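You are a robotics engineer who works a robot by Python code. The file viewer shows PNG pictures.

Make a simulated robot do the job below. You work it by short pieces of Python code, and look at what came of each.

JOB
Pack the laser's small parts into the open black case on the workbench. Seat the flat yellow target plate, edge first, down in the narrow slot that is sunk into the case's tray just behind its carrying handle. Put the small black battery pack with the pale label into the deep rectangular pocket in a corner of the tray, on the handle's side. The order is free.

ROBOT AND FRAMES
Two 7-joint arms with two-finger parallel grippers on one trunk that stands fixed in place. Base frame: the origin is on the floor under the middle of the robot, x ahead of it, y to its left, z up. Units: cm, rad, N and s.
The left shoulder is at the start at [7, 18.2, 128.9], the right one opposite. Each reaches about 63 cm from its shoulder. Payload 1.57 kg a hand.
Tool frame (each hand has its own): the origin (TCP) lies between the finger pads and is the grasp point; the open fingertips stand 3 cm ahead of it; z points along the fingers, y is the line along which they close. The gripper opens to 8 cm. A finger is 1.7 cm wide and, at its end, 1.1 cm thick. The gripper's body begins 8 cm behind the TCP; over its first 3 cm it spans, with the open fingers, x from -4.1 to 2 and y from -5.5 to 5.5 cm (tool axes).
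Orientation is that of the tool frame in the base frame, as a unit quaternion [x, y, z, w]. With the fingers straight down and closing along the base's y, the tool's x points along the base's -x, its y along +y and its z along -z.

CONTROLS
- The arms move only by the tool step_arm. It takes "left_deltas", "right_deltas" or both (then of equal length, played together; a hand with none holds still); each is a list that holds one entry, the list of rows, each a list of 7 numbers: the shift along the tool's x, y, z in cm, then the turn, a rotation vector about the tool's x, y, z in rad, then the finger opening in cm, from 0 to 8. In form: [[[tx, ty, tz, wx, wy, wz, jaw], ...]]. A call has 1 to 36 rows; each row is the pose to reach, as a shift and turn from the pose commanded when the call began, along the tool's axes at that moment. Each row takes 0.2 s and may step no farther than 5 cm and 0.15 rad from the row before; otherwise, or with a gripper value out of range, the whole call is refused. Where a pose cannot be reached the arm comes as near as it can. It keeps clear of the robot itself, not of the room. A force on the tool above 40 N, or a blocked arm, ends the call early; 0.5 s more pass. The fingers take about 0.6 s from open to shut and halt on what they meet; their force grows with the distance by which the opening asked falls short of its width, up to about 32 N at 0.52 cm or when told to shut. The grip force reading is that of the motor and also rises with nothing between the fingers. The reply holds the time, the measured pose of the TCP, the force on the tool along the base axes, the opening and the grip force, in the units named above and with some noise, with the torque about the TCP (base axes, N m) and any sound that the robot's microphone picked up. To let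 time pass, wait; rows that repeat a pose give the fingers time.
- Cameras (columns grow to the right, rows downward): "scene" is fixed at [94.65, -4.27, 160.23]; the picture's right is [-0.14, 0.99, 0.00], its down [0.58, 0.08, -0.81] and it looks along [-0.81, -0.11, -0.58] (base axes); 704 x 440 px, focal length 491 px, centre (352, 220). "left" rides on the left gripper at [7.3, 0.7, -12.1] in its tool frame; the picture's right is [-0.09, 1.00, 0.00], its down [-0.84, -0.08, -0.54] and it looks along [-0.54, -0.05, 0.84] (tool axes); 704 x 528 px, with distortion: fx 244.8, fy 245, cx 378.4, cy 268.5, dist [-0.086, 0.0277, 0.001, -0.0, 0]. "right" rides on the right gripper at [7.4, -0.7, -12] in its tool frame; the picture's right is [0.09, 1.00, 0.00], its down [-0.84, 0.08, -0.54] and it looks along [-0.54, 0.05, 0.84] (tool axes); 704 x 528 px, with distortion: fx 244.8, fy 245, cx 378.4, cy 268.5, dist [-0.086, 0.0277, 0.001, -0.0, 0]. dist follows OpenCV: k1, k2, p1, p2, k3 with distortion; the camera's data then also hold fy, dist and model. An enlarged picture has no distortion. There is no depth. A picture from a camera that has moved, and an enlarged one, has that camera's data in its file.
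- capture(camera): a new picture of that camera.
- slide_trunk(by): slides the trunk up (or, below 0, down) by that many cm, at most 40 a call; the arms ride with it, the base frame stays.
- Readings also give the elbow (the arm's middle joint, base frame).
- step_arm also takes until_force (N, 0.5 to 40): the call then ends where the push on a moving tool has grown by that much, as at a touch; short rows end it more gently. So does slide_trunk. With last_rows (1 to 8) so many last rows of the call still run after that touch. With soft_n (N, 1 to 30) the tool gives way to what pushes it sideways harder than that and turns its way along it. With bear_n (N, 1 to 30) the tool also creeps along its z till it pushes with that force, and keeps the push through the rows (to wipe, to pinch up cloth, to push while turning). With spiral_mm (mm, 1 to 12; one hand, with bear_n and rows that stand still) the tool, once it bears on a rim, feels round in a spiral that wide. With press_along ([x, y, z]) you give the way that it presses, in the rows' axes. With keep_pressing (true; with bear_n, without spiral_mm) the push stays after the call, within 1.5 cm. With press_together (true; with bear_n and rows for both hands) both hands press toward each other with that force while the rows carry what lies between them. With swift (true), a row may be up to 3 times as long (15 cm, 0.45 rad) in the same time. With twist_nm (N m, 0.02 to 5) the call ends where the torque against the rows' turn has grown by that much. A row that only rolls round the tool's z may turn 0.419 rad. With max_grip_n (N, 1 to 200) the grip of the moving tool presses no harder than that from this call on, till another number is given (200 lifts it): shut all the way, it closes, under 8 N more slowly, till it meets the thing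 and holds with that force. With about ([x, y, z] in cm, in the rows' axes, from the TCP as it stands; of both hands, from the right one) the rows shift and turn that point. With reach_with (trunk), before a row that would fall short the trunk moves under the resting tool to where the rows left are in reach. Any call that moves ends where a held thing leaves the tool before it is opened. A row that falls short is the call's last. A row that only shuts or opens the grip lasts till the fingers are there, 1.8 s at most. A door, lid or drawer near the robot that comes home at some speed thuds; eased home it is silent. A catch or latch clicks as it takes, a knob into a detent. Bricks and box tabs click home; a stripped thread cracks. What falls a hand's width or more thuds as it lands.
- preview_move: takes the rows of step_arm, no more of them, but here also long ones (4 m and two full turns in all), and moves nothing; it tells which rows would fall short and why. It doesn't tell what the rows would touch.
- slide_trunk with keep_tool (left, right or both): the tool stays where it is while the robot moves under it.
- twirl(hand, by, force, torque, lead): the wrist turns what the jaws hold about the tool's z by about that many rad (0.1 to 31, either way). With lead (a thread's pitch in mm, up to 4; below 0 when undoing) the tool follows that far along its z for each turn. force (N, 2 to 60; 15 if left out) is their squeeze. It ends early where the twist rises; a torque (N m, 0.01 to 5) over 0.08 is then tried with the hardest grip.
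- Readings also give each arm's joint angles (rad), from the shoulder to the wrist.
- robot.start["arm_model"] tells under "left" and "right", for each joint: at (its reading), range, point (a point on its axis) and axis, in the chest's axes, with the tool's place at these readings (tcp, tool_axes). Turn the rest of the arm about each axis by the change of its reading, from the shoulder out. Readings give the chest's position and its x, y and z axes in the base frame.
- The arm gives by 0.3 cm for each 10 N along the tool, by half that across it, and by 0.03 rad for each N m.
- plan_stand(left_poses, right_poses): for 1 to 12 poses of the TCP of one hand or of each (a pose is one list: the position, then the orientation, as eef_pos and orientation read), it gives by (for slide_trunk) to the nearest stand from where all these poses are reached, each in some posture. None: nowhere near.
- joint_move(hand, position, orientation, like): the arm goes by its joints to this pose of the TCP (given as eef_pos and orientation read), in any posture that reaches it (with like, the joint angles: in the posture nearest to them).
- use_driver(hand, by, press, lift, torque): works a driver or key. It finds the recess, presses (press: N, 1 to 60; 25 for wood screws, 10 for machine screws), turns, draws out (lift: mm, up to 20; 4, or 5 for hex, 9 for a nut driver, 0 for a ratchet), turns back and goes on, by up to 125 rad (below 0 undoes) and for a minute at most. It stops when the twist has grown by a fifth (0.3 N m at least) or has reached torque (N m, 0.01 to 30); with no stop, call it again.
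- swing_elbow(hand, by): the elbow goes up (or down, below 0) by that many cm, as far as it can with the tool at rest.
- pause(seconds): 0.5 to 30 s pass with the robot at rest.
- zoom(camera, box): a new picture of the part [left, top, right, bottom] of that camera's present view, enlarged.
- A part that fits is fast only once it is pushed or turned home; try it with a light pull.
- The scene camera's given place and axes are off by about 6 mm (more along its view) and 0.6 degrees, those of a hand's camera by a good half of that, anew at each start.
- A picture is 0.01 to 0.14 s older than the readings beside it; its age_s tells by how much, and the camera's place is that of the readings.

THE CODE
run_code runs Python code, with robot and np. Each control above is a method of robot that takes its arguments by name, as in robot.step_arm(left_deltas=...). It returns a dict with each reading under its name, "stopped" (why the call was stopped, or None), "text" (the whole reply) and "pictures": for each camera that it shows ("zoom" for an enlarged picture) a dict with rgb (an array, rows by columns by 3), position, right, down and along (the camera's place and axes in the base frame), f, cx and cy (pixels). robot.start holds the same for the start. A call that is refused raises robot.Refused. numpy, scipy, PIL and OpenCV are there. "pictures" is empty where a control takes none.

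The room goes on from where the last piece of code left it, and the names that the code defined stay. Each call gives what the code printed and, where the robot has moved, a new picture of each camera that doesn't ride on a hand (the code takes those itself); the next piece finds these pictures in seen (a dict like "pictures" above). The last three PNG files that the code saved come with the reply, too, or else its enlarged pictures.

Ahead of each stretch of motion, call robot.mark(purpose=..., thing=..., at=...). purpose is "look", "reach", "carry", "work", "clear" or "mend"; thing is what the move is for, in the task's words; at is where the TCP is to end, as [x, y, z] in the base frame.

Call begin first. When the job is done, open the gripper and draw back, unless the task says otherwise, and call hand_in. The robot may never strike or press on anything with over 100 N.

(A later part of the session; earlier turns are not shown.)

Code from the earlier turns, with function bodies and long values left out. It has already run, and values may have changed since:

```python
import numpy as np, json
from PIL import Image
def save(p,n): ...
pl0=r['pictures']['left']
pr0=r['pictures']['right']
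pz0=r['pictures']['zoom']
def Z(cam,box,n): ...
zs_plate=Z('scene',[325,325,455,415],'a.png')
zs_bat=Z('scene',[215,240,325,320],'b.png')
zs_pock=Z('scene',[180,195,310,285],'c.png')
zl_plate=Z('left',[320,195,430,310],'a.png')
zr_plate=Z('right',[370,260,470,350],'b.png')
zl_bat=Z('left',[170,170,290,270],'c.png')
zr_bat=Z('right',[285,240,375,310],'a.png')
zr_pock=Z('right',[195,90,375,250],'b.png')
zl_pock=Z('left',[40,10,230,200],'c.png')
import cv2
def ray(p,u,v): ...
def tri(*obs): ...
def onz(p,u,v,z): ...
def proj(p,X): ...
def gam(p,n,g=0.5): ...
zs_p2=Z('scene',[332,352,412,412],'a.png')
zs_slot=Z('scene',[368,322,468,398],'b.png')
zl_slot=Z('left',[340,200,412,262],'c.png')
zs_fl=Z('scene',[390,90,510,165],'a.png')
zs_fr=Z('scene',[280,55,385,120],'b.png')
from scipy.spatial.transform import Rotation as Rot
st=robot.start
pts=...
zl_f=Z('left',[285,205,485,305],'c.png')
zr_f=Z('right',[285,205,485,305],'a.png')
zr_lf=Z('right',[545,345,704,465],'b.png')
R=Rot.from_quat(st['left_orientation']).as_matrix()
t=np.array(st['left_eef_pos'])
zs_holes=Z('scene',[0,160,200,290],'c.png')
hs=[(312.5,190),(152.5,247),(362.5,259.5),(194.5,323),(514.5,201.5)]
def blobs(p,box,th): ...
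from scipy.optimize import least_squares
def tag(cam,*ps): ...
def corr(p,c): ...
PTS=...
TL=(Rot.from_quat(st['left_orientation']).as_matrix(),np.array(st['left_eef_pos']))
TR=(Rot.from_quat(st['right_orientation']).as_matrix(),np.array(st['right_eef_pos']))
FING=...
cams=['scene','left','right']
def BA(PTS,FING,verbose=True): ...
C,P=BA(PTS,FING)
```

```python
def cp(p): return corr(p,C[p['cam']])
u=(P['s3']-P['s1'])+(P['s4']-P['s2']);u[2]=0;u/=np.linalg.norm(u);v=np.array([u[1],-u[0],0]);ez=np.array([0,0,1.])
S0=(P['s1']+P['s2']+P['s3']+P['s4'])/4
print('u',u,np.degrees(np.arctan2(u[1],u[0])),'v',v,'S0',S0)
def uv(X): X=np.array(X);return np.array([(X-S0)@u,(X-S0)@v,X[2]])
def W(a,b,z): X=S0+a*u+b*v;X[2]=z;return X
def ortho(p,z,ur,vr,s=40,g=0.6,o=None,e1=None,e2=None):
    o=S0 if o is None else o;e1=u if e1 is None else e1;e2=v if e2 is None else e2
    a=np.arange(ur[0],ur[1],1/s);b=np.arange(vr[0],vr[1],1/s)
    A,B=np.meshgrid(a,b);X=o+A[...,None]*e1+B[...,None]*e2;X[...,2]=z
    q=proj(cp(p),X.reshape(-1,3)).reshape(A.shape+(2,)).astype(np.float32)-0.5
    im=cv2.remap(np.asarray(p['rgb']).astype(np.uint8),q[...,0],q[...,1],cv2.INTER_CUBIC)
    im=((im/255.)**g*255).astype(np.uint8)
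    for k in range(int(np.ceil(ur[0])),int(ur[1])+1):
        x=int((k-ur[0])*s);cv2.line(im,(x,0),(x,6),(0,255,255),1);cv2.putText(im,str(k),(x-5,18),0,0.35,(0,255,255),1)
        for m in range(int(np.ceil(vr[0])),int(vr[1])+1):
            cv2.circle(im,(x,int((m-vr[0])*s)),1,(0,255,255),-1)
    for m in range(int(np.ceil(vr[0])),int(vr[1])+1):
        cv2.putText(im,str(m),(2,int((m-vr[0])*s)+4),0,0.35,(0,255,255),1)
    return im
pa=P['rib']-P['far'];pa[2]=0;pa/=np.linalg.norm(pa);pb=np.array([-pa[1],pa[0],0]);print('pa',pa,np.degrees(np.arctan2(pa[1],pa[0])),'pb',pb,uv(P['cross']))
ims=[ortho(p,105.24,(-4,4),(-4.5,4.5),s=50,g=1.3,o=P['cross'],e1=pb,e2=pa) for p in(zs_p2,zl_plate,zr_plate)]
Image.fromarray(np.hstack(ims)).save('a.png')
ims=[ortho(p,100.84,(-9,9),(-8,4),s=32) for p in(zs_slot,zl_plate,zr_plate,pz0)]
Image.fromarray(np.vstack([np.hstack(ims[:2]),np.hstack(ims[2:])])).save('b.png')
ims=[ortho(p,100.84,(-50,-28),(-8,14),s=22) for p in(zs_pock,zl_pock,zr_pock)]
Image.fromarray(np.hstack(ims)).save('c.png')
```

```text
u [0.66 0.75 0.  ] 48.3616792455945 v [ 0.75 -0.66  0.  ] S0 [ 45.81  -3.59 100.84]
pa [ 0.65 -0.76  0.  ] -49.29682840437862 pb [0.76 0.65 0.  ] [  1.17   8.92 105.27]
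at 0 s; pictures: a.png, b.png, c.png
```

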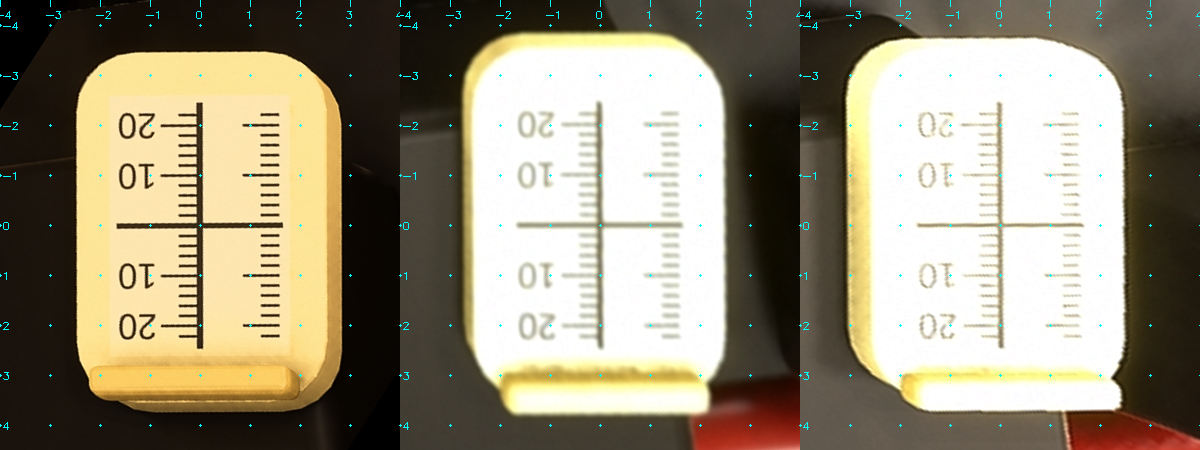

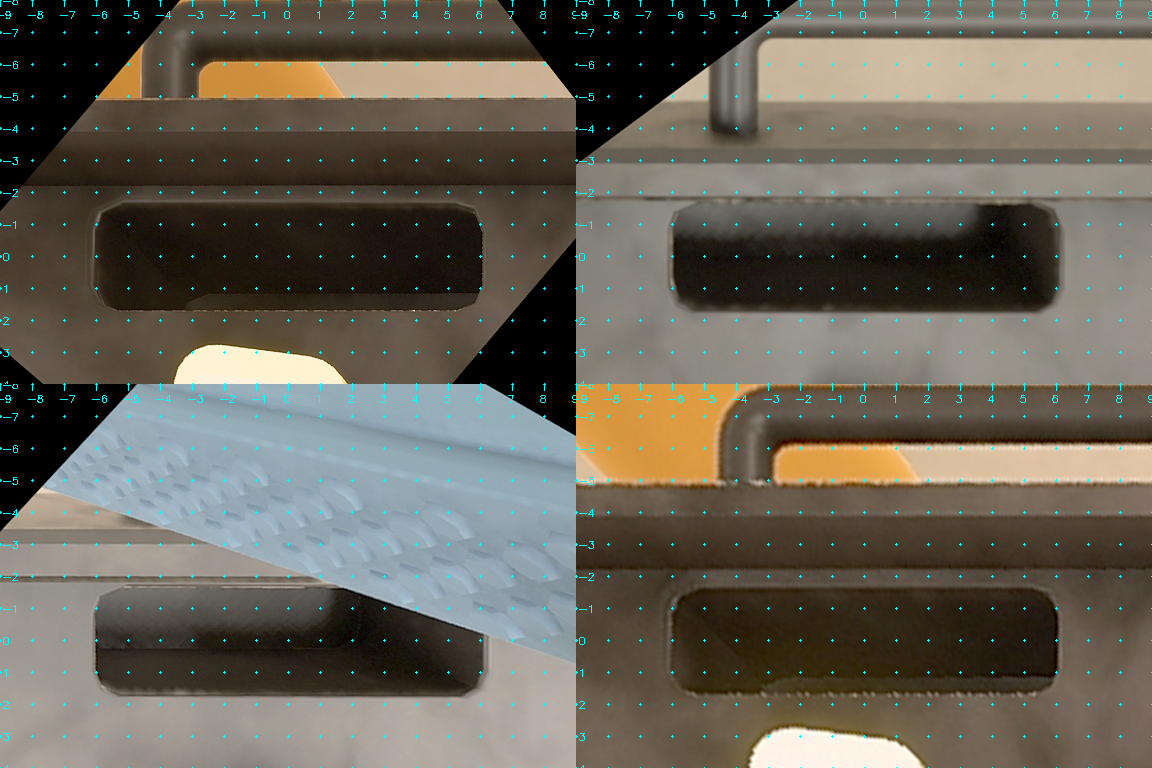

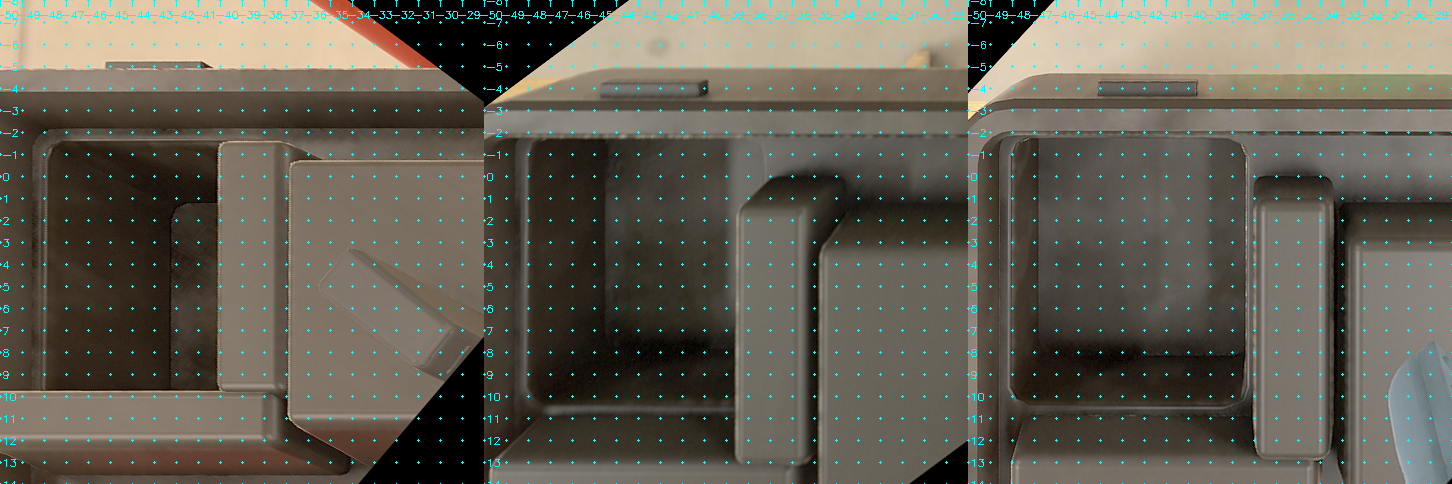

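```python
zs_p3=Z('scene',[300,325,420,420],'x.png'); tag('scene',zs_p3)
ims=[ortho(p,104.57,(-7,5),(-5,6),s=40,g=0.55,o=P['cross'],e1=pb,e2=pa) for p in(zs_p3,zl_plate,zr_plate)]
Image.fromarray(np.hstack(ims)).save('a.png')
Bc=(P['b1']+P['b2']+P['b3']+P['b4'])/4
ba=(P['b3']-P['b2'])+(P['b4']-P['b1']);ba[2]=0;ba/=np.linalg.norm(ba);bb=np.array([ba[1],-ba[0],0])
print(Bc,ba,np.degrees(np.arctan2(ba[1],ba[0])),uv(Bc))
ims=[ortho(p,110.25,(-4,4),(-5,5),s=50,g=0.9,o=Bc,e1=-bb,e2=ba) for p in(zs_bat,zl_bat,zr_bat)]
Image.fromarray(np.hstack(ims)).save('b.png')
ims=[ortho(p,96.4,(-9,9),(-4,4),s=36,g=0.45) for p in(zs_slot,zl_slot,zr_plate)]
Image.fromarray(np.vstack(ims)).save('c.png')
```

```text
[ 38.93 -27.67 110.19] [0.99 0.17 0.  ] 9.546064315637171 [-22.56  10.85 110.19]
at 0 s; pictures: a.png, b.png, c.png
```

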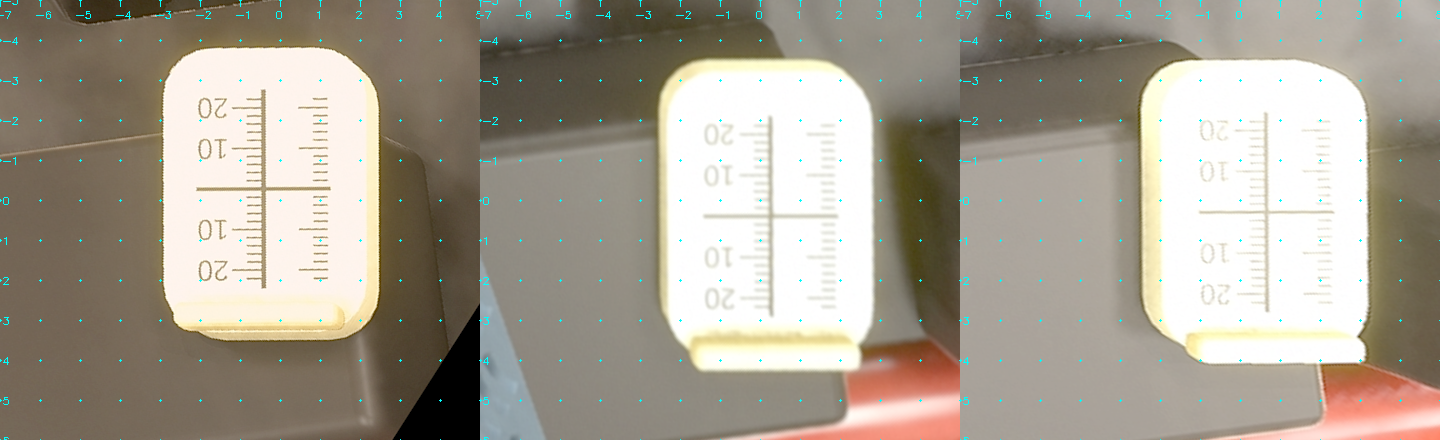

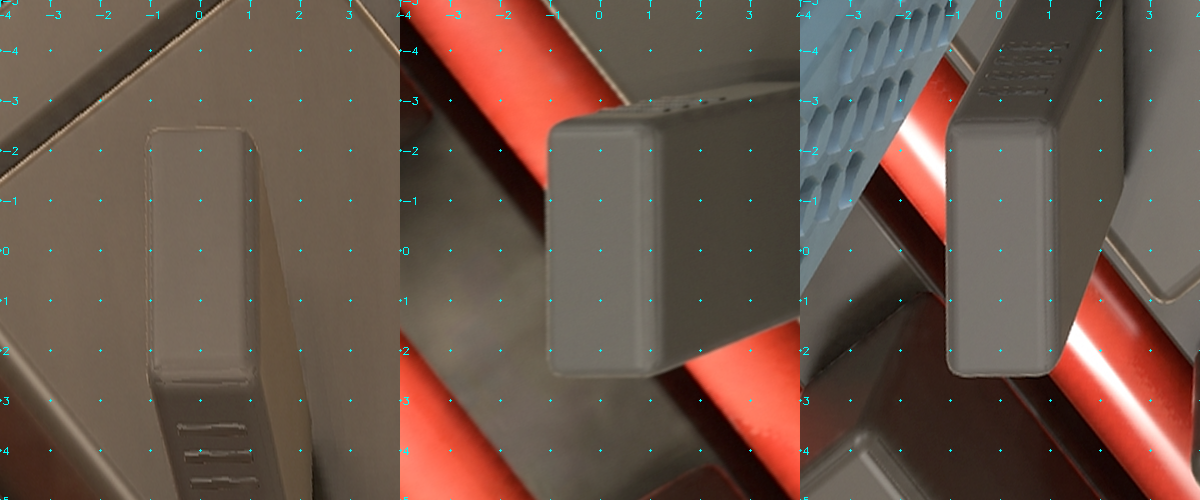

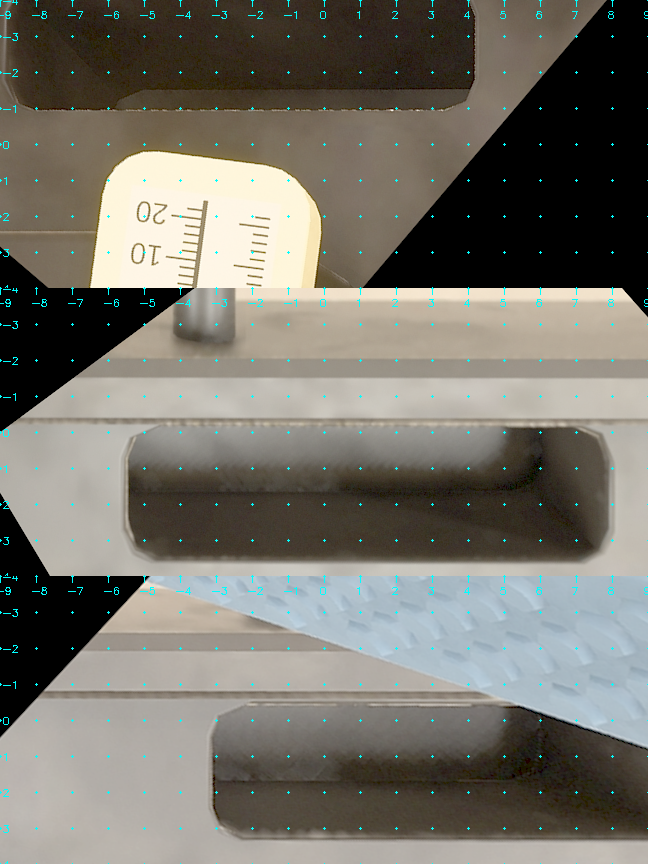

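```python
a=Z('right',[0,240,130,340],'a.png')
b=Z('left',[400,240,660,440],'b.png'); gam(b,'b.png',0.7)
c=Z('scene',[0,260,290,440],'c.png'); gam(c,'c.png',0.7)
```

```text
at 0 s; pictures: a.png, b.png, c.png
```

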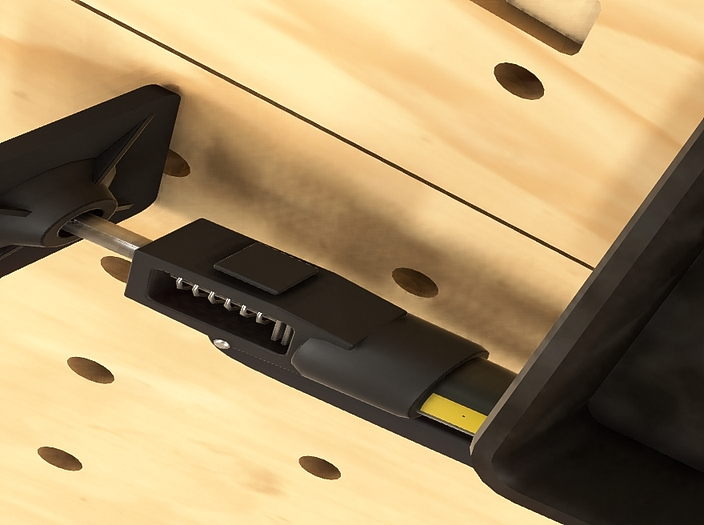

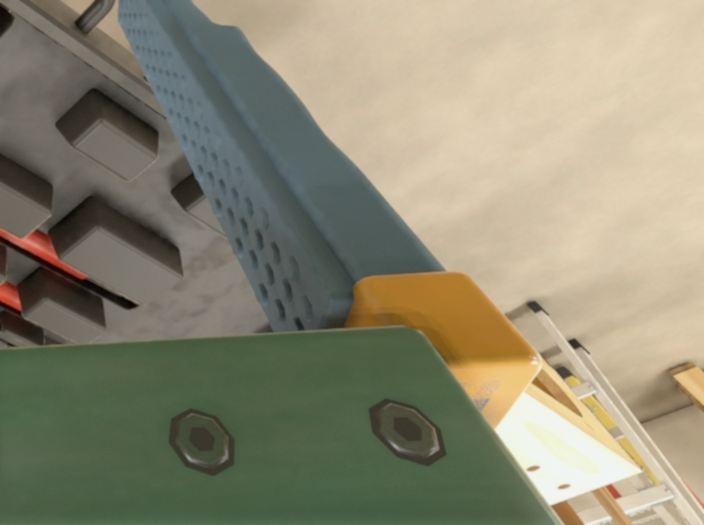

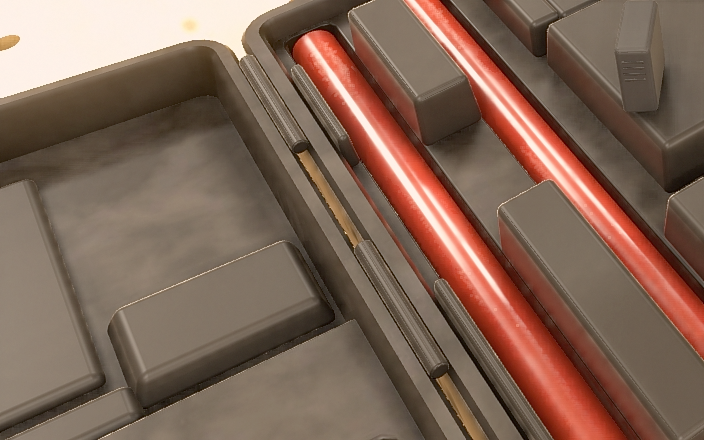

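```python
from scipy.spatial.transform import Slerp
from scipy.interpolate import PchipInterpolator
last=dict(st)
def pose(h,r=None):
    r=last if r is None else r
    return np.array(r[h+'_eef_pos'],float),Rot.from_quat(r[h+'_orientation']).as_matrix()
CMD={h:pose(h) for h in('left','right')}
def Rxz(x,z):
    z=np.array(z,float);z/=np.linalg.norm(z);x=np.array(x,float);x=x-z*(x@z);x/=np.linalg.norm(x)
    return np.stack([x,np.cross(z,x),z],1)
def Rdown(yaw): return Rxz([-np.cos(yaw),-np.sin(yaw),0],[0,0,-1])
def rows_of(h,poses,base=None):
    p0,R0=CMD[h] if base is None else base
    return [[float(a) for a in np.r_[R0.T@(p-p0),Rot.from_matrix(R0.T@R).as_rotvec(),j]] for p,R,j in poses]
def q(R): return Rot.from_matrix(R).as_quat().tolist()
def show(r,h):
    print(r['stopped'],'t',r.get('time_s'));
    for k in('eef_pos','orientation','force','torque','opening','grasp_force','joint angles','elbow'): print(' ',k,r.get(h+'_'+k))
    print('  chest',r.get('chest position'), {k:r[k] for k in r if 'sound' in k})
byaw=np.arctan2(ba[1],ba[0]); uyaw=np.arctan2(u[1],u[0])
Rb=Rdown(byaw); Pb=np.array([Bc[0],Bc[1],109.2]); Pk=W(-42.8,4.4,101.05); Rk=Rdown(uyaw)
print(Pb,Pk)
wp=[(Pb+[0,0,8],Rb,5),(Pb,Rb,5),(Pb+[0,0,5],Rb,2),(Pk+[0,0,13],Rk,2),(Pk,Rk,2)]
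print(robot.preview_move(right_deltas=[rows_of('right',wp)])['text'])
al=np.radians(68)
Pc=P['cross'].copy();Pc[2]=104.9
def grasp(al,a0,n0):
    z=pa*np.sin(al)-ez*np.cos(al);x=pa*np.cos(al)+ez*np.sin(al)
    return Pc+a0*pa+n0*ez+0.85*x-3*z,Rxz(x,z)
Pg,Rg=grasp(al,-1.2,-0.23)
Fp=np.stack([pa,np.cross(ez,pa),ez],1); Fs=np.stack([-ez,np.cross(-v,-ez),-v],1)
def place(Pg,Rg,c): D=Fs@Fp.T; return c+D@(Pg-Pc),D@Rg
Ps,Rs=place(Pg,Rg,W(0,0.6,99.9))
print(Pg,Rg,Ps,Rs,uv(Ps),np.degrees(Rot.from_matrix(Rg.T@Rs).as_rotvec()))
print(robot.plan_stand(left_poses=[list(Pg)+q(Rg),list(Ps)+q(Rs),list(Ps+[0,0,9])+q(Rs)],right_poses=[list(Pb)+q(Rb),list(Pk)+q(Rk)]))
print(robot.preview_move(left_deltas=[rows_of('left',[(Pg-5*Rg[:,2]+[0,0,3],Rg,7),(Pg,Rg,7),(Pg+[0,0,7],Rg,5),(Ps+[0,0,9],Rs,5),(Ps,Rs,5)])]))
```

```text
[ 38.93 -27.67 109.2 ] [ 20.66 -38.5  101.05]
right hand would fall short: row 4, 5 (row 4: joint 1, 7 at its end (1 is at the shoulder); short by 14.4 cm and 0.454 rad; another posture of the arm reaches the last pose; with reach_with the robot looks for a place from which the rows are in reach)
[ 50.86  -5.86 106.58] [[ 0.24 -0.76  0.6 ]
 [-0.28 -0.65 -0.7 ]
 [ 0.93  0.   -0.37]] [ 45.    -2.87 103.56] [[-0.69  0.66  0.28]
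 [ 0.62  0.75 -0.25]
 [-0.37 -0.   -0.93]] [ -0.    -1.08 103.56] [-68.14  -8.25 160.53]
{'stopped': None, 'text': 'by: 0.0', 'by': 0.0, 'pictures': {}}
{'stopped': None, 'text': 'every row is in reach', 'every row is in reach': '', 'pictures': {}}
at 0 s; pictures: scene
```

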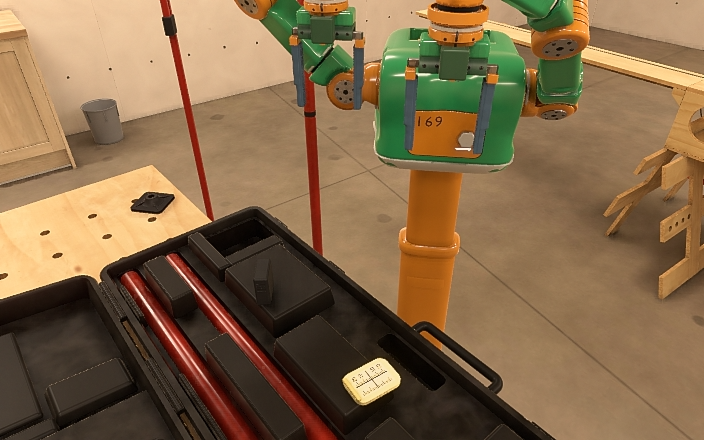

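```python
AM=st['arm_model']
def fk(h,qq,r=None):
    r=last if r is None else r
    m=AM[h];Rc=np.array(r['chest axes']).T;pc=np.array(r['chest position'])
    R=np.eye(3);t=np.zeros(3);pts=[]
    for i in range(7):
        p=np.array(m['point'][i]);a=np.array(m['axis'][i]);a=a/np.linalg.norm(a)
        pts.append(pc+Rc@(R@p+t))
        Ri=Rot.from_rotvec(a*(qq[i]-m['at'][i])).as_matrix()
        t=t+R@(p-Ri@p);R=R@Ri
    return pc+Rc@(R@np.array(m['tcp'])+t),Rc@R@np.array(m['tool_axes']).T,np.array(pts)
def ik(h,p,R,q0):
    rg=np.array(AM[h]['range']);q0=np.clip(q0,rg[:,0]+1e-3,rg[:,1]-1e-3)
    def f(x):
        pp,RR,_=fk(h,x);return np.r_[pp-p,20*Rot.from_matrix(RR@R.T).as_rotvec(),0.1*(x-q0)]
    s=least_squares(f,q0,bounds=(rg[:,0],rg[:,1]));return s.x,np.linalg.norm(s.fun[:6])
def lin(a,b,n):
    s=Slerp([0,1],Rot.from_matrix([a[1],b[1]]))
    return [(a[0]+(b[0]-a[0])*t,s(t).as_matrix(),a[2]+(b[2]-a[2])*t) for t in np.arange(1,n+1)/n]
def trace(h,wps,q0=None,n=8):
    qq=np.array(last[h+'_joint angles'] if q0 is None else q0);a=CMD[h]+(8,) if q0 is None else fk(h,qq)[:2]+(8,)
    for b in wps:
        e=0
        for p,R,_ in lin(a,b,n): qq,ee=ik(h,p,R,qq);e=max(e,ee)
        print(qq,round(e,2),'elbow',fk(h,qq)[2][3],'wrist',fk(h,qq)[2][5]);a=b
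    return qq
for yaw in (byaw,0,uyaw-np.pi/2):
    Rk=Rdown(yaw)
    wp=[(Pb+[0,0,8],Rb,5),(Pb,Rb,5),(Pb+[0,0,4],Rb,2),(Pk+[0,0,11],Rk,2),(Pk,Rk,2)]
    print(np.degrees(yaw),robot.preview_move(right_deltas=[rows_of('right',wp)])['text']);trace('right',wp)
print('left')
trace('left',[(Pg-5*Rg[:,2]+[0,0,3],Rg,7),(Pg,Rg,7),(Pg+[0,0,7],Rg,5),(Ps+[0,0,9],Rs,5),(Ps,Rs,5)],n=16)
```

```text
9.546064315637171 right hand would fall short: row 4, 5 (row 4: joint 6, 7 at its end (1 is at the shoulder); short by 3.2 cm and 0.0 rad; another posture of the arm reaches the last pose; with reach_with the robot looks for a place from which the rows are in reach)
[-0.76  2.33  0.71  1.45 -1.02  1.46 -2.94] 0.0 elbow [ 19.41 -33.09 139.35] wrist [ 38.93 -27.67 138.2 ]
[-0.94  2.29  0.65  1.55 -1.13  1.2  -2.88] 0.0 elbow [ 20.64 -33.71 136.58] wrist [ 38.93 -27.67 130.2 ]
[-0.84  2.3   0.68  1.52 -1.08  1.33 -2.91] 0.0 elbow [ 19.9  -33.56 138.01] wrist [ 38.93 -27.67 134.2 ]
[-1.    1.21  1.37  2.17 -1.57  1.98 -3.  ] 1.7 elbow [  2.68 -39.46 125.51] wrist [ 21.23 -36.63 133.21]
[-1.15  1.18  0.93  2.14 -1.89  1.48 -3.  ] 2.02 elbow [  1.67 -39.13 124.98] wrist [ 21.51 -36.25 121.91]
0.0 every row is in reach
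[-0.76  2.33  0.71  1.45 -1.02  1.46 -2.94] 0.0 elbow [ 19.41 -33.09 139.35] wrist [ 38.93 -27.67 138.2 ]
[-0.94  2.29  0.65  1.55 -1.13  1.2  -2.88] 0.0 elbow [ 20.64 -33.71 136.58] wrist [ 38.93 -27.67 130.2 ]
[-0.84  2.3   0.68  1.52 -1.08  1.33 -2.91] 0.0 elbow [ 19.9  -33.56 138.01] wrist [ 38.93 -27.67 134.2 ]
[-0.93  1.17  1.34  2.11 -1.59  2.01 -2.98] 0.0 elbow [  2.24 -39.19 124.58] wrist [ 20.66 -38.5  133.05]
[-1.15  1.13  0.97  2.08 -1.83  1.48 -3.  ] 0.23 elbow [  0.65 -38.76 124.61] wrist [ 20.76 -38.25 122.05]
-41.63832075440549 every row is in reach
[-0.76  2.33  0.71  1.45 -1.02  1.46 -2.94] 0.0 elbow [ 19.41 -33.09 139.35] wrist [ 38.93 -27.67 138.2 ]
[-0.94  2.29  0.65  1.55 -1.13  1.2  -2.88] 0.0 elbow [ 20.64 -33.71 136.58] wrist [ 38.93 -27.67 130.2 ]
[-0.84  2.3   0.68  1.52 -1.08  1.33 -2.91] 0.0 elbow [ 19.9  -33.56 138.01] wrist [ 38.93 -27.67 134.2 ]
[ 0.58  2.24 -0.85  2.11 -1.15  1.18 -2.42] 0.0 elbow [  1.69 -36.41 139.91] wrist [ 20.66 -38.5  133.05]
[ 0.42  1.97 -1.1   2.07 -1.52  0.84 -2.23] 0.0 elbow [  5.37 -39.13 135.36] wrist [ 20.66 -38.5  122.05]
left
[ 1.79  0.45 -2.33  1.76 -0.6  -0.41 -0.69] 0.0 elbow [ 27.29  26.31 131.83] wrist [ 35.14  12.41 119.32]
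[ 1.51  0.27 -2.19  1.36 -0.77 -0.32 -0.61] 0.0 elbow [ 28.51  22.29 126.23] wrist [ 38.16   8.9  114.45]
[ 1.81  0.28 -2.29  1.54 -0.54 -0.3  -0.62] 0.0 elbow [ 28.28  22.65 132.61] wrist [ 38.16   8.9  121.45]
[ 1.84  0.16 -1.83  1.33 -1.42  1.08 -2.7 ] 0.0 elbow [ 28.38  19.43 134.17] wrist [ 39.12   2.36 132.03]
[ 1.64  0.12 -1.96  1.3  -1.59  0.88 -2.64] 0.0 elbow [ 29.05  18.71 129.54] wrist [ 39.12   2.36 123.03]
at 0 s; pictures: scene
```

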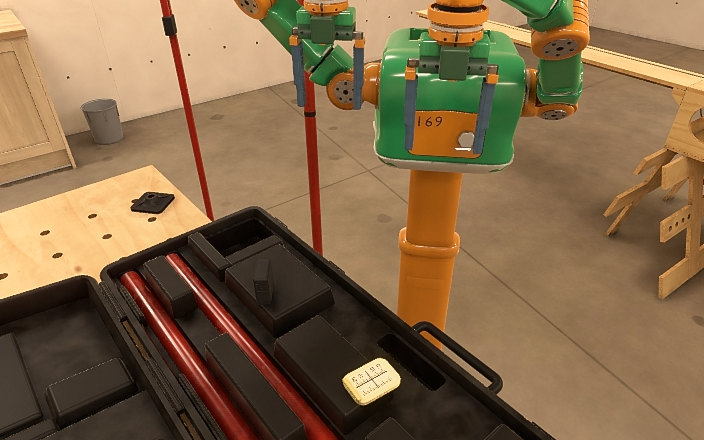

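```python
ps0=st['pictures']['scene'];ps0['cam']='scene'
print(onz(cp(pl0),288,0,0),onz(cp(pl0),288,30,0))
for uvp in((309,85),(311,150),(317,245),(168,10),(208,215)):
    o,d=ray(cp(ps0),*uvp);print(uvp,[ (o+d*(x-o[0])/d[0]).round(0) for x in(10,0,-20,-40)])
# vertical-plane of each pole
a=Z('left',[200,0,460,130],'a.png')
b=Z('right',[150,0,704,200],'b.png')
```

```text
[-21.21 -35.77   0.  ] [-12.05 -38.48   0.  ]
(309, 85) [array([ 10., -25., 130.]), array([  0., -28., 126.]), array([-20., -33., 118.]), array([-40., -37., 111.])]
(311, 150) [array([ 10., -26., 116.]), array([  0., -28., 111.]), array([-20., -33., 101.]), array([-40., -38.,  90.])]
(317, 245) [array([ 10., -26.,  93.]), array([ -0., -28.,  85.]), array([-20., -33.,  69.]), array([-40., -38.,  52.])]
(168, 10) [array([ 10., -50., 142.]), array([  0., -55., 139.]), array([-20., -65., 135.]), array([-40., -76., 130.])]
(208, 215) [array([ 10., -50.,  99.]), array([  0., -56.,  91.]), array([-20., -66.,  77.]), array([-40., -77.,  62.])]
at 0 s; pictures: a.png, b.png
```

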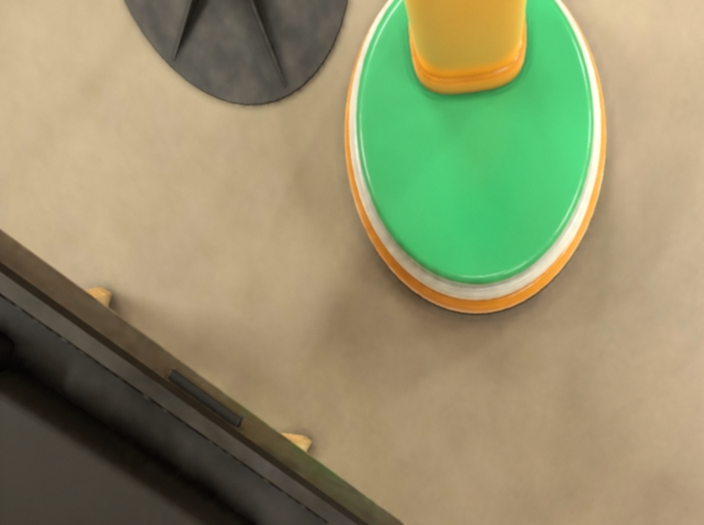

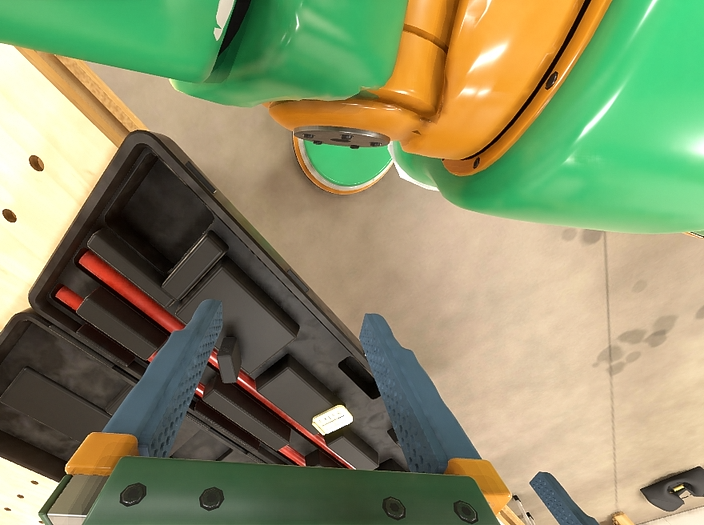

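```python
JAW={'left':8.0,'right':8.0}
def bez(ctrl,t):
    c=[np.array(x,float) for x in ctrl]
    while len(c)>1: c=[a+(b-a)*t for a,b in zip(c[:-1],c[1:])]
    return c[0]
def ease(t): return 0.35*t+0.65*(3*t*t-2*t**3)
def curve(h,ctrl,R1,j1,n,rs=(0,1),js=(0,1),start=None):
    p0,R0=CMD[h] if start is None else start[:2];j0=JAW[h] if start is None else start[2]
    s=Slerp([0,1],Rot.from_matrix([R0,R1]));out=[]
    for t in np.arange(1,n+1)/n:
        tr=np.clip((t-rs[0])/(rs[1]-rs[0]),0,1);tj=np.clip((t-js[0])/(js[1]-js[0]),0,1)
        out.append((bez([p0]+list(ctrl),ease(t)),s(min(1,ease(tr))).as_matrix(),j0+(j1-j0)*tj))
    return out
def steps(h,ps):
    a=[CMD[h]+(0,)]+ps
    return max(np.linalg.norm(x[0]-y[0]) for x,y in zip(a,a[1:])),max(Rot.from_matrix(x[1].T@y[1]).magnitude() for x,y in zip(a,a[1:]))
def go(h,ps,**kw):
    global last
    r=robot.step_arm(**{h+'_deltas':[rows_of(h,ps)]},**kw);last={**last,**r}
    CMD[h]=(np.array(ps[-1][0],float),ps[-1][1]);JAW[h]=ps[-1][2]
    show(r,h)
    p,R=pose(h,r);print('  err',p-CMD[h][0],np.degrees(Rot.from_matrix(R@CMD[h][1].T).as_rotvec()))
    if r['stopped']: print(r['text'])
    return r
Ppre=Pb+[0,0,6.5]
ps=curve('right',[Ppre+[-3,1.2,11],Ppre],Rb,5.5,11)
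print(steps('right',ps));pv=robot.preview_move(right_deltas=[rows_of('right',ps)])['text'];print(pv)
if pv.startswith('every'):
    robot.mark(purpose='reach',thing='battery pack',at=Pb.tolist())
    r=go('right',ps)
    pr1=robot.capture(camera='right')['pictures']['right'];pr1['cam']='right';save(pr1,'a.png')
    zr1=Z('right',[290,160,470,320],'b.png');zr1['cam']='right'
```

```text
(np.float64(3.379531049183352), 0.020028279839520123)
every row is in reach
None t 3.6
  eef_pos [38.82, -27.4, 115.67]
  orientation [-0.082, 0.997, -0.001, -0.002]
  force [-0.2, 0.6, -0.3]
  torque [-0.01, 0.02, 0.0]
  opening 5.49
  grasp_force 0.0
  joint angles [-0.771, 2.316, 0.698, 1.511, -1.045, 1.405, -2.897]
  elbow [19.4, -33.46, 139.28]
  chest [0.27, -0.2, 128.9] {}
  err [-0.11  0.27 -0.03] [-0.13  0.22 -0.14]
at 4 s; pictures: scene, a.png, b.png
```

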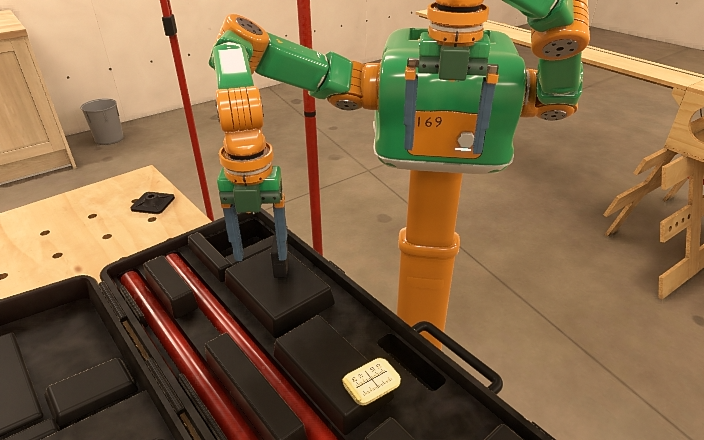

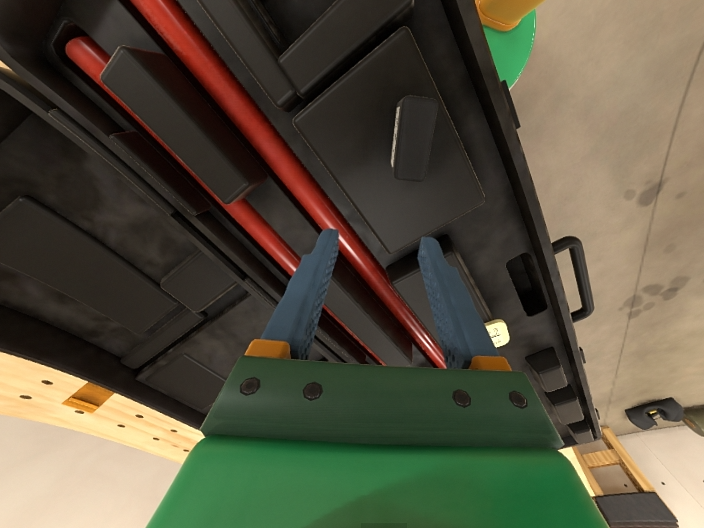

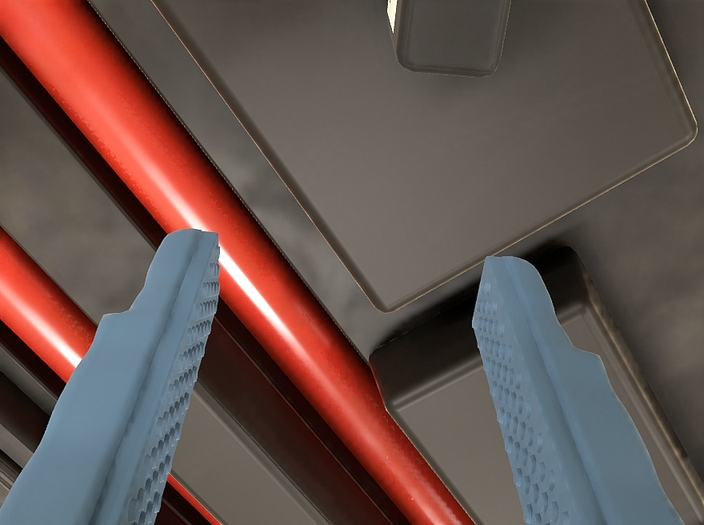

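```python
print(r['text'])
def ZZ(cam,box,n='x.png'):
    p=Z(cam,box,n);p['cam']=cam;return p
zr2=ZZ('right',[360,80,470,195],'a.png')
zs2=ZZ('scene',[225,225,335,305],'b.png')
zs3=ZZ('scene',[325,325,455,415],'x.png')
print('plate picture change',np.abs(zs3['rgb'].astype(float)-zs_plate['rgb']).mean())
zl2=ZZ('left',[170,140,290,260],'c.png')
```

```text
time_s: 3.6
left_eef_pos: [33.01, -1.64, 132.87]
left_orientation: [-0.001, 1.0, 0.0, -0.001]
left_force: [-0.2, -0.3, -0.8]
left_torque: [0.02, 0.0, 0.02]
left_opening: 8.0
left_grasp_force: 0.1
left_joint angles: [2.365, -0.148, -1.627, 0.733, -0.876, 2.011, -2.117]
left_elbow: [22.24, 12.63, 144.21]
right_eef_pos: [38.82, -27.4, 115.67]
right_orientation: [-0.082, 0.997, -0.001, -0.002]
right_force: [-0.2, 0.6, -0.3]
right_torque: [-0.01, 0.02, 0.0]
right_opening: 5.49
right_grasp_force: 0.0
right_joint angles: [-0.771, 2.316, 0.698, 1.511, -1.045, 1.405, -2.897]
right_elbow: [19.4, -33.46, 139.28]
right joints allow a turn about the tool's z of: [6.109, -0.175]
trunk travel left (down, up): [-92.7, 1.3]
chest position: [0.27, -0.2, 128.9]
chest axes: [[1.0, 0.0, -0.0026], [0.0, 1.0, 0.0016], [0.0026, -0.0016, 1.0]]
plate picture change 1.4217577048898071
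at 4 s; pictures: b.png, x.png, c.png
```

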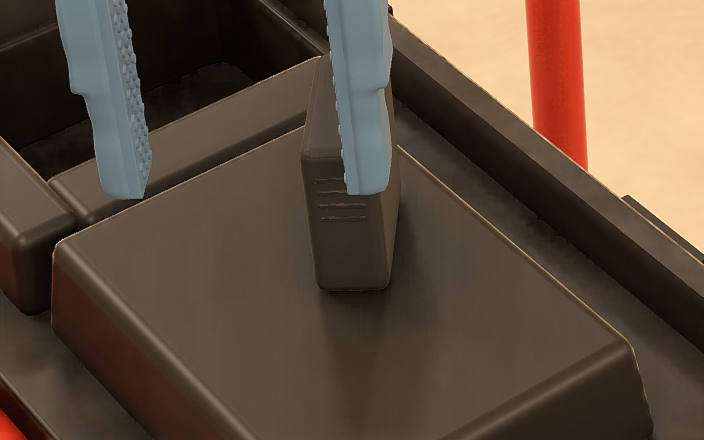

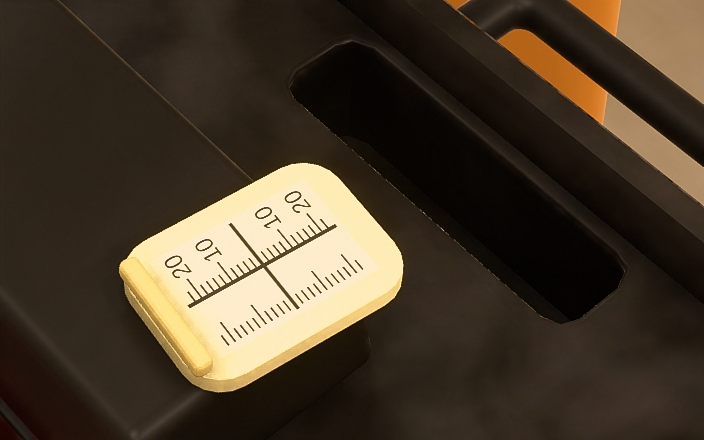

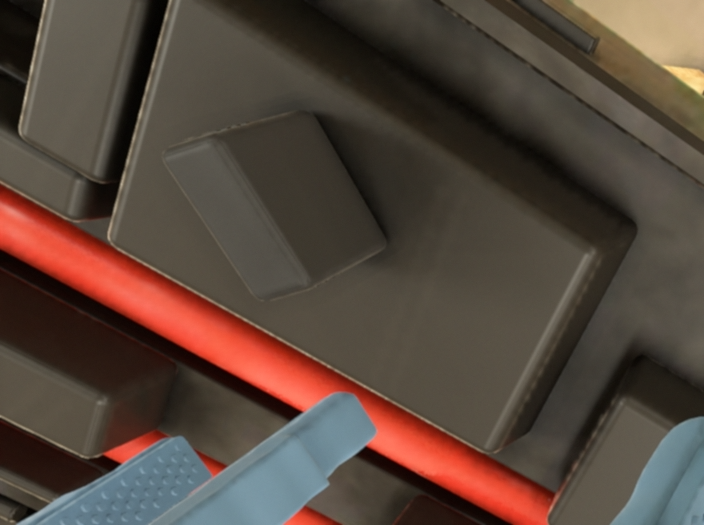

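```python
save(zr2,'a.png')
X=onz(cp(zl2),237,218,110.25);print(X)
ims=[ortho(p,110.25,(-4,4),(-5,5),s=50,g=0.9,o=X,e1=-bb,e2=ba) for p in(zs2,zl2,zr2)]
Image.fromarray(np.hstack(ims)).save('b.png')
```

```text
[ 32.13 -26.74 110.25]
at 4 s; pictures: a.png, b.png
```

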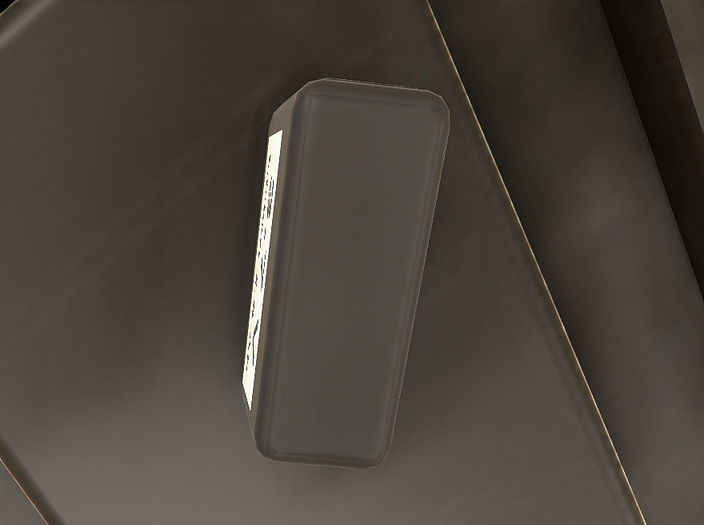

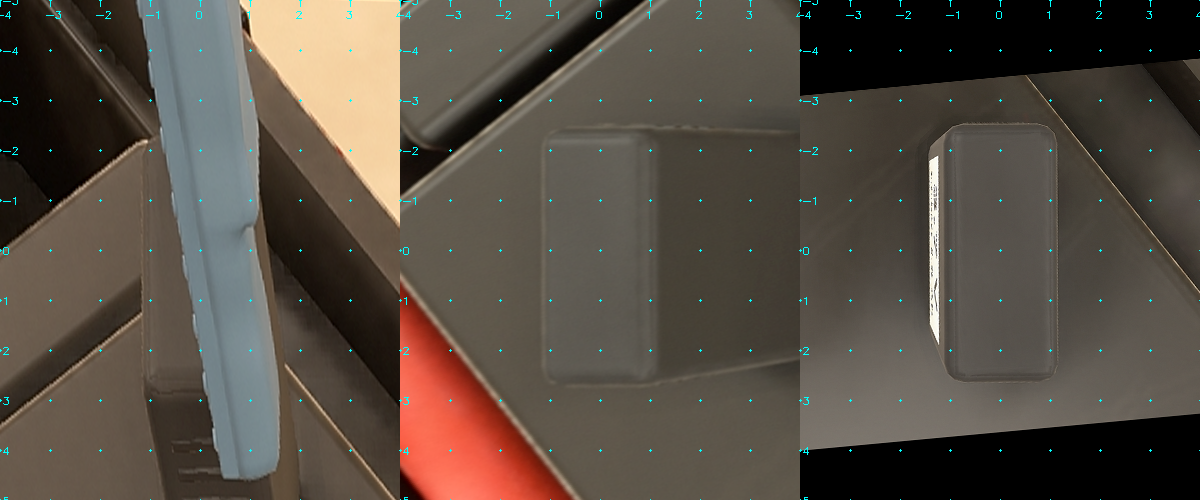

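```python
Pb=np.array([X[0],X[1],109.2])+0.06*ba
ps=curve('right',[Pb+[0,0,6.8],Pb+[0,0,6],Pb],Rb,4.5,8,js=(0.4,1))
for p,_,j in ps: print((p-Pb)@ba,(p-Pb)@bb,p[2],j)
Rk=Rdown(uyaw-np.pi/2)
wp=ps+[(Pb+[0,0,4],Rb,2),(Pk+[0,0,11],Rk,2),(Pk,Rk,2)]
pv=robot.preview_move(right_deltas=[rows_of('right',wp)])['text'];print(pv)
if pv.startswith('every'):
    robot.mark(purpose='reach',thing='battery pack',at=Pb.tolist())
    r=go('right',ps,until_force=None) if False else go('right',ps)
    pr2=robot.capture(camera='right')['pictures']['right'];pr2['cam']='right';save(pr2,'a.png')
    zs4=ZZ('scene',[225,205,335,305],'b.png')
```

```text
5.190717169095662 1.6310084194777987 115.74604640929178 5.5
3.460158216016719 1.0872384295274165 115.72449130210876 5.5
1.8916607759094939 0.5943908234248537 115.47183780213818 5.5
0.8110428851488598 0.25484296892751024 114.8125 5.333333333333333
0.2481368250747827 0.07796865783576554 113.65047846296802 5.125
0.043848020772008445 0.013777766872443876 112.07321646156312 4.916666666666667
0.0023895829762762273 0.000750846140598727 110.41159190781639 4.708333333333333
0.0 0.0 109.2 4.5
every row is in reach
None t 5.6
  eef_pos [32.08, -26.36, 109.32]
  orientation [-0.082, 0.997, -0.002, -0.002]
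  force [0.6, 0.1, 0.0]
  torque [-0.01, -0.02, -0.01]
  opening 4.55
  grasp_force 0.1
  joint angles [-0.674, 2.079, 0.52, 2.025, -1.3, 1.22, -2.609]
  elbow [15.59, -36.6, 136.86]
  chest [0.25, -0.21, 128.9] {}
  err [-0.11  0.37  0.12] [-0.25  0.21 -0.14]
at 6 s; pictures: scene, a.png, b.png
```

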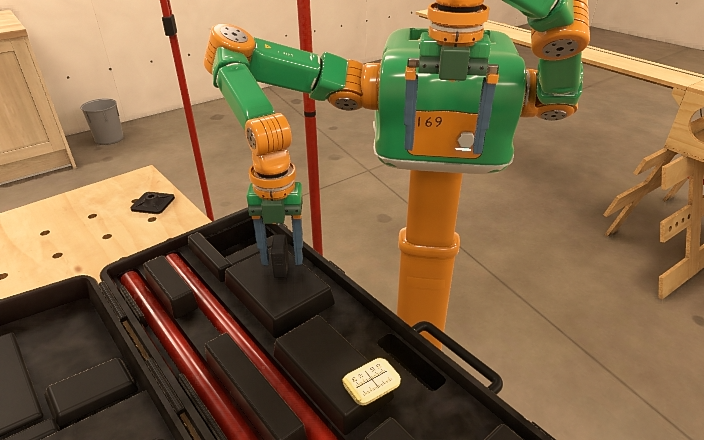

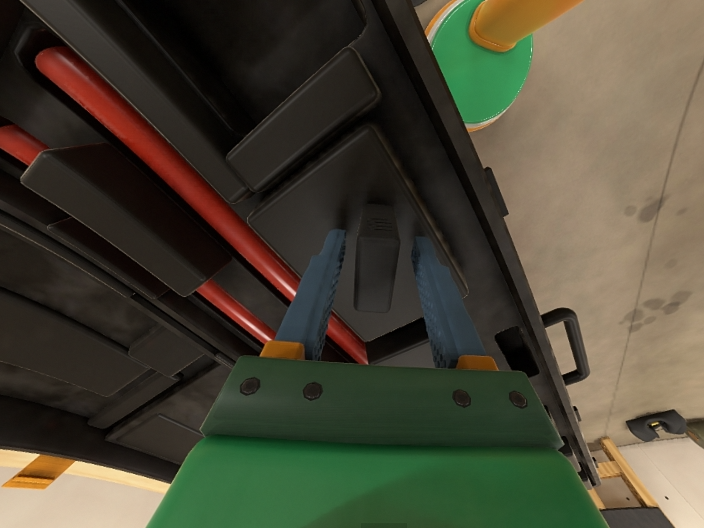

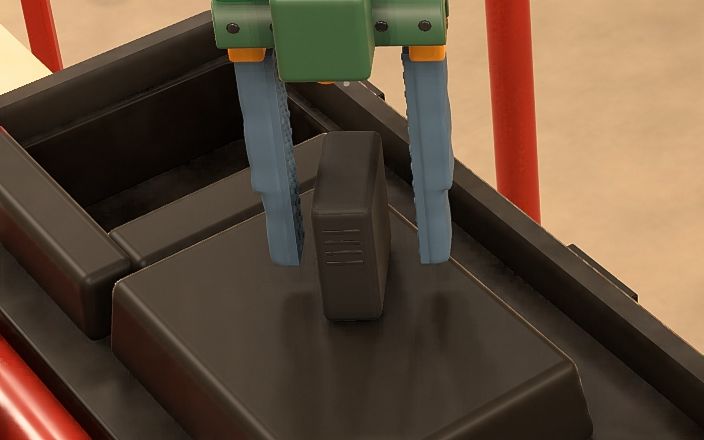

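```python
Pb2=Pb+[0.05,-0.33,0]
r=go('right',[(Pb2,Rb,3.6),(Pb2,Rb,0)],max_grip_n=20)
pr3=robot.capture(camera='right')['pictures']['right'];pr3['cam']='right';save(pr3,'a.png')
```

```text
None t 7.0
  eef_pos [32.14, -26.73, 109.37]
  orientation [-0.082, 0.997, 0.001, 0.0]
  force [-0.6, 0.0, 1.7]
  torque [-0.02, -0.03, -0.01]
  opening 2.23
  grasp_force 18.7
  joint angles [-0.67, 2.065, 0.517, 2.007, -1.297, 1.225, -2.637]
  elbow [15.54, -36.91, 136.78]
  chest [0.2, -0.16, 129.04] {}
  err [-0.1   0.33  0.17] [ 0.11  0.01 -0.14]
at 7 s; pictures: scene, a.png
```

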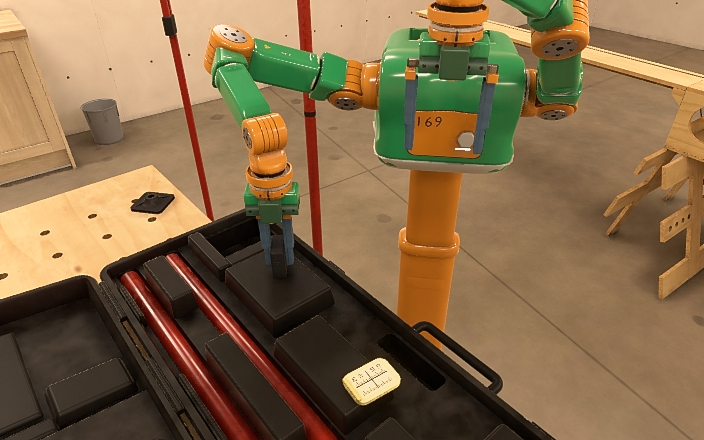

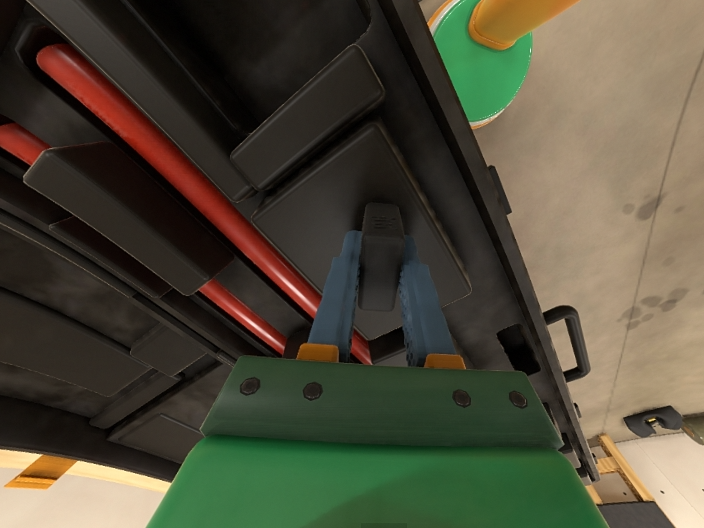

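```python
Pk=W(-42.8,4.4,101.2)
Pk1=Pk+[0,0,8.3]
ps=curve('right',[Pb2+[0,0,6],Pk+[0,0,14.5],Pk1],Rk,0,14,rs=(0.12,0.95))
for p,_,j in ps: print(uv(p),end=' ')
print(steps('right',ps))
pv=robot.preview_move(right_deltas=[rows_of('right',ps+[(Pk,Rk,0)])])['text'];print(pv)
if pv.startswith('every'):
    robot.mark(purpose='carry',thing='battery pack',at=Pk.tolist())
    r=go('right',ps)
    pr4=robot.capture(camera='right')['pictures']['right'];pr4['cam']='right';gam(pr4,'a.png',0.65)
    zs5=ZZ('scene',[165,170,325,290],'b.png')
```

```text
[-26.61   5.45 109.8 ] [-26.9    5.43 110.63] [-27.56   5.39 111.55] [-28.72   5.31 112.44] [-30.37   5.21 113.19] [-32.41   5.08 113.71] [-34.68   4.93 113.93] [-36.95   4.78 113.82] [-38.99   4.65 113.4 ] [-40.64   4.54 112.72] [-41.79   4.47 111.86] [-42.46   4.42 110.95] [-42.74   4.4  110.12] [-42.8   4.4 109.5] (np.float64(2.2826068712603997), 0.1016796423642694)
every row is in reach
None t 10.2
  eef_pos [20.46, -38.25, 109.6]
  orientation [0.353, 0.936, 0.0, -0.002]
  force [0.6, -0.4, -0.2]
  torque [-0.03, 0.02, -0.01]
  opening 2.23
  grasp_force 19.0
  joint angles [-0.899, 1.105, 1.216, 2.159, -1.674, 1.944, -2.264]
  elbow [1.14, -38.68, 123.54]
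  chest [0.19, -0.23, 129.07] {}
  err [-0.2   0.25  0.1 ] [0.08 0.21 0.31]
at 10 s; pictures: scene, a.png, b.png
```

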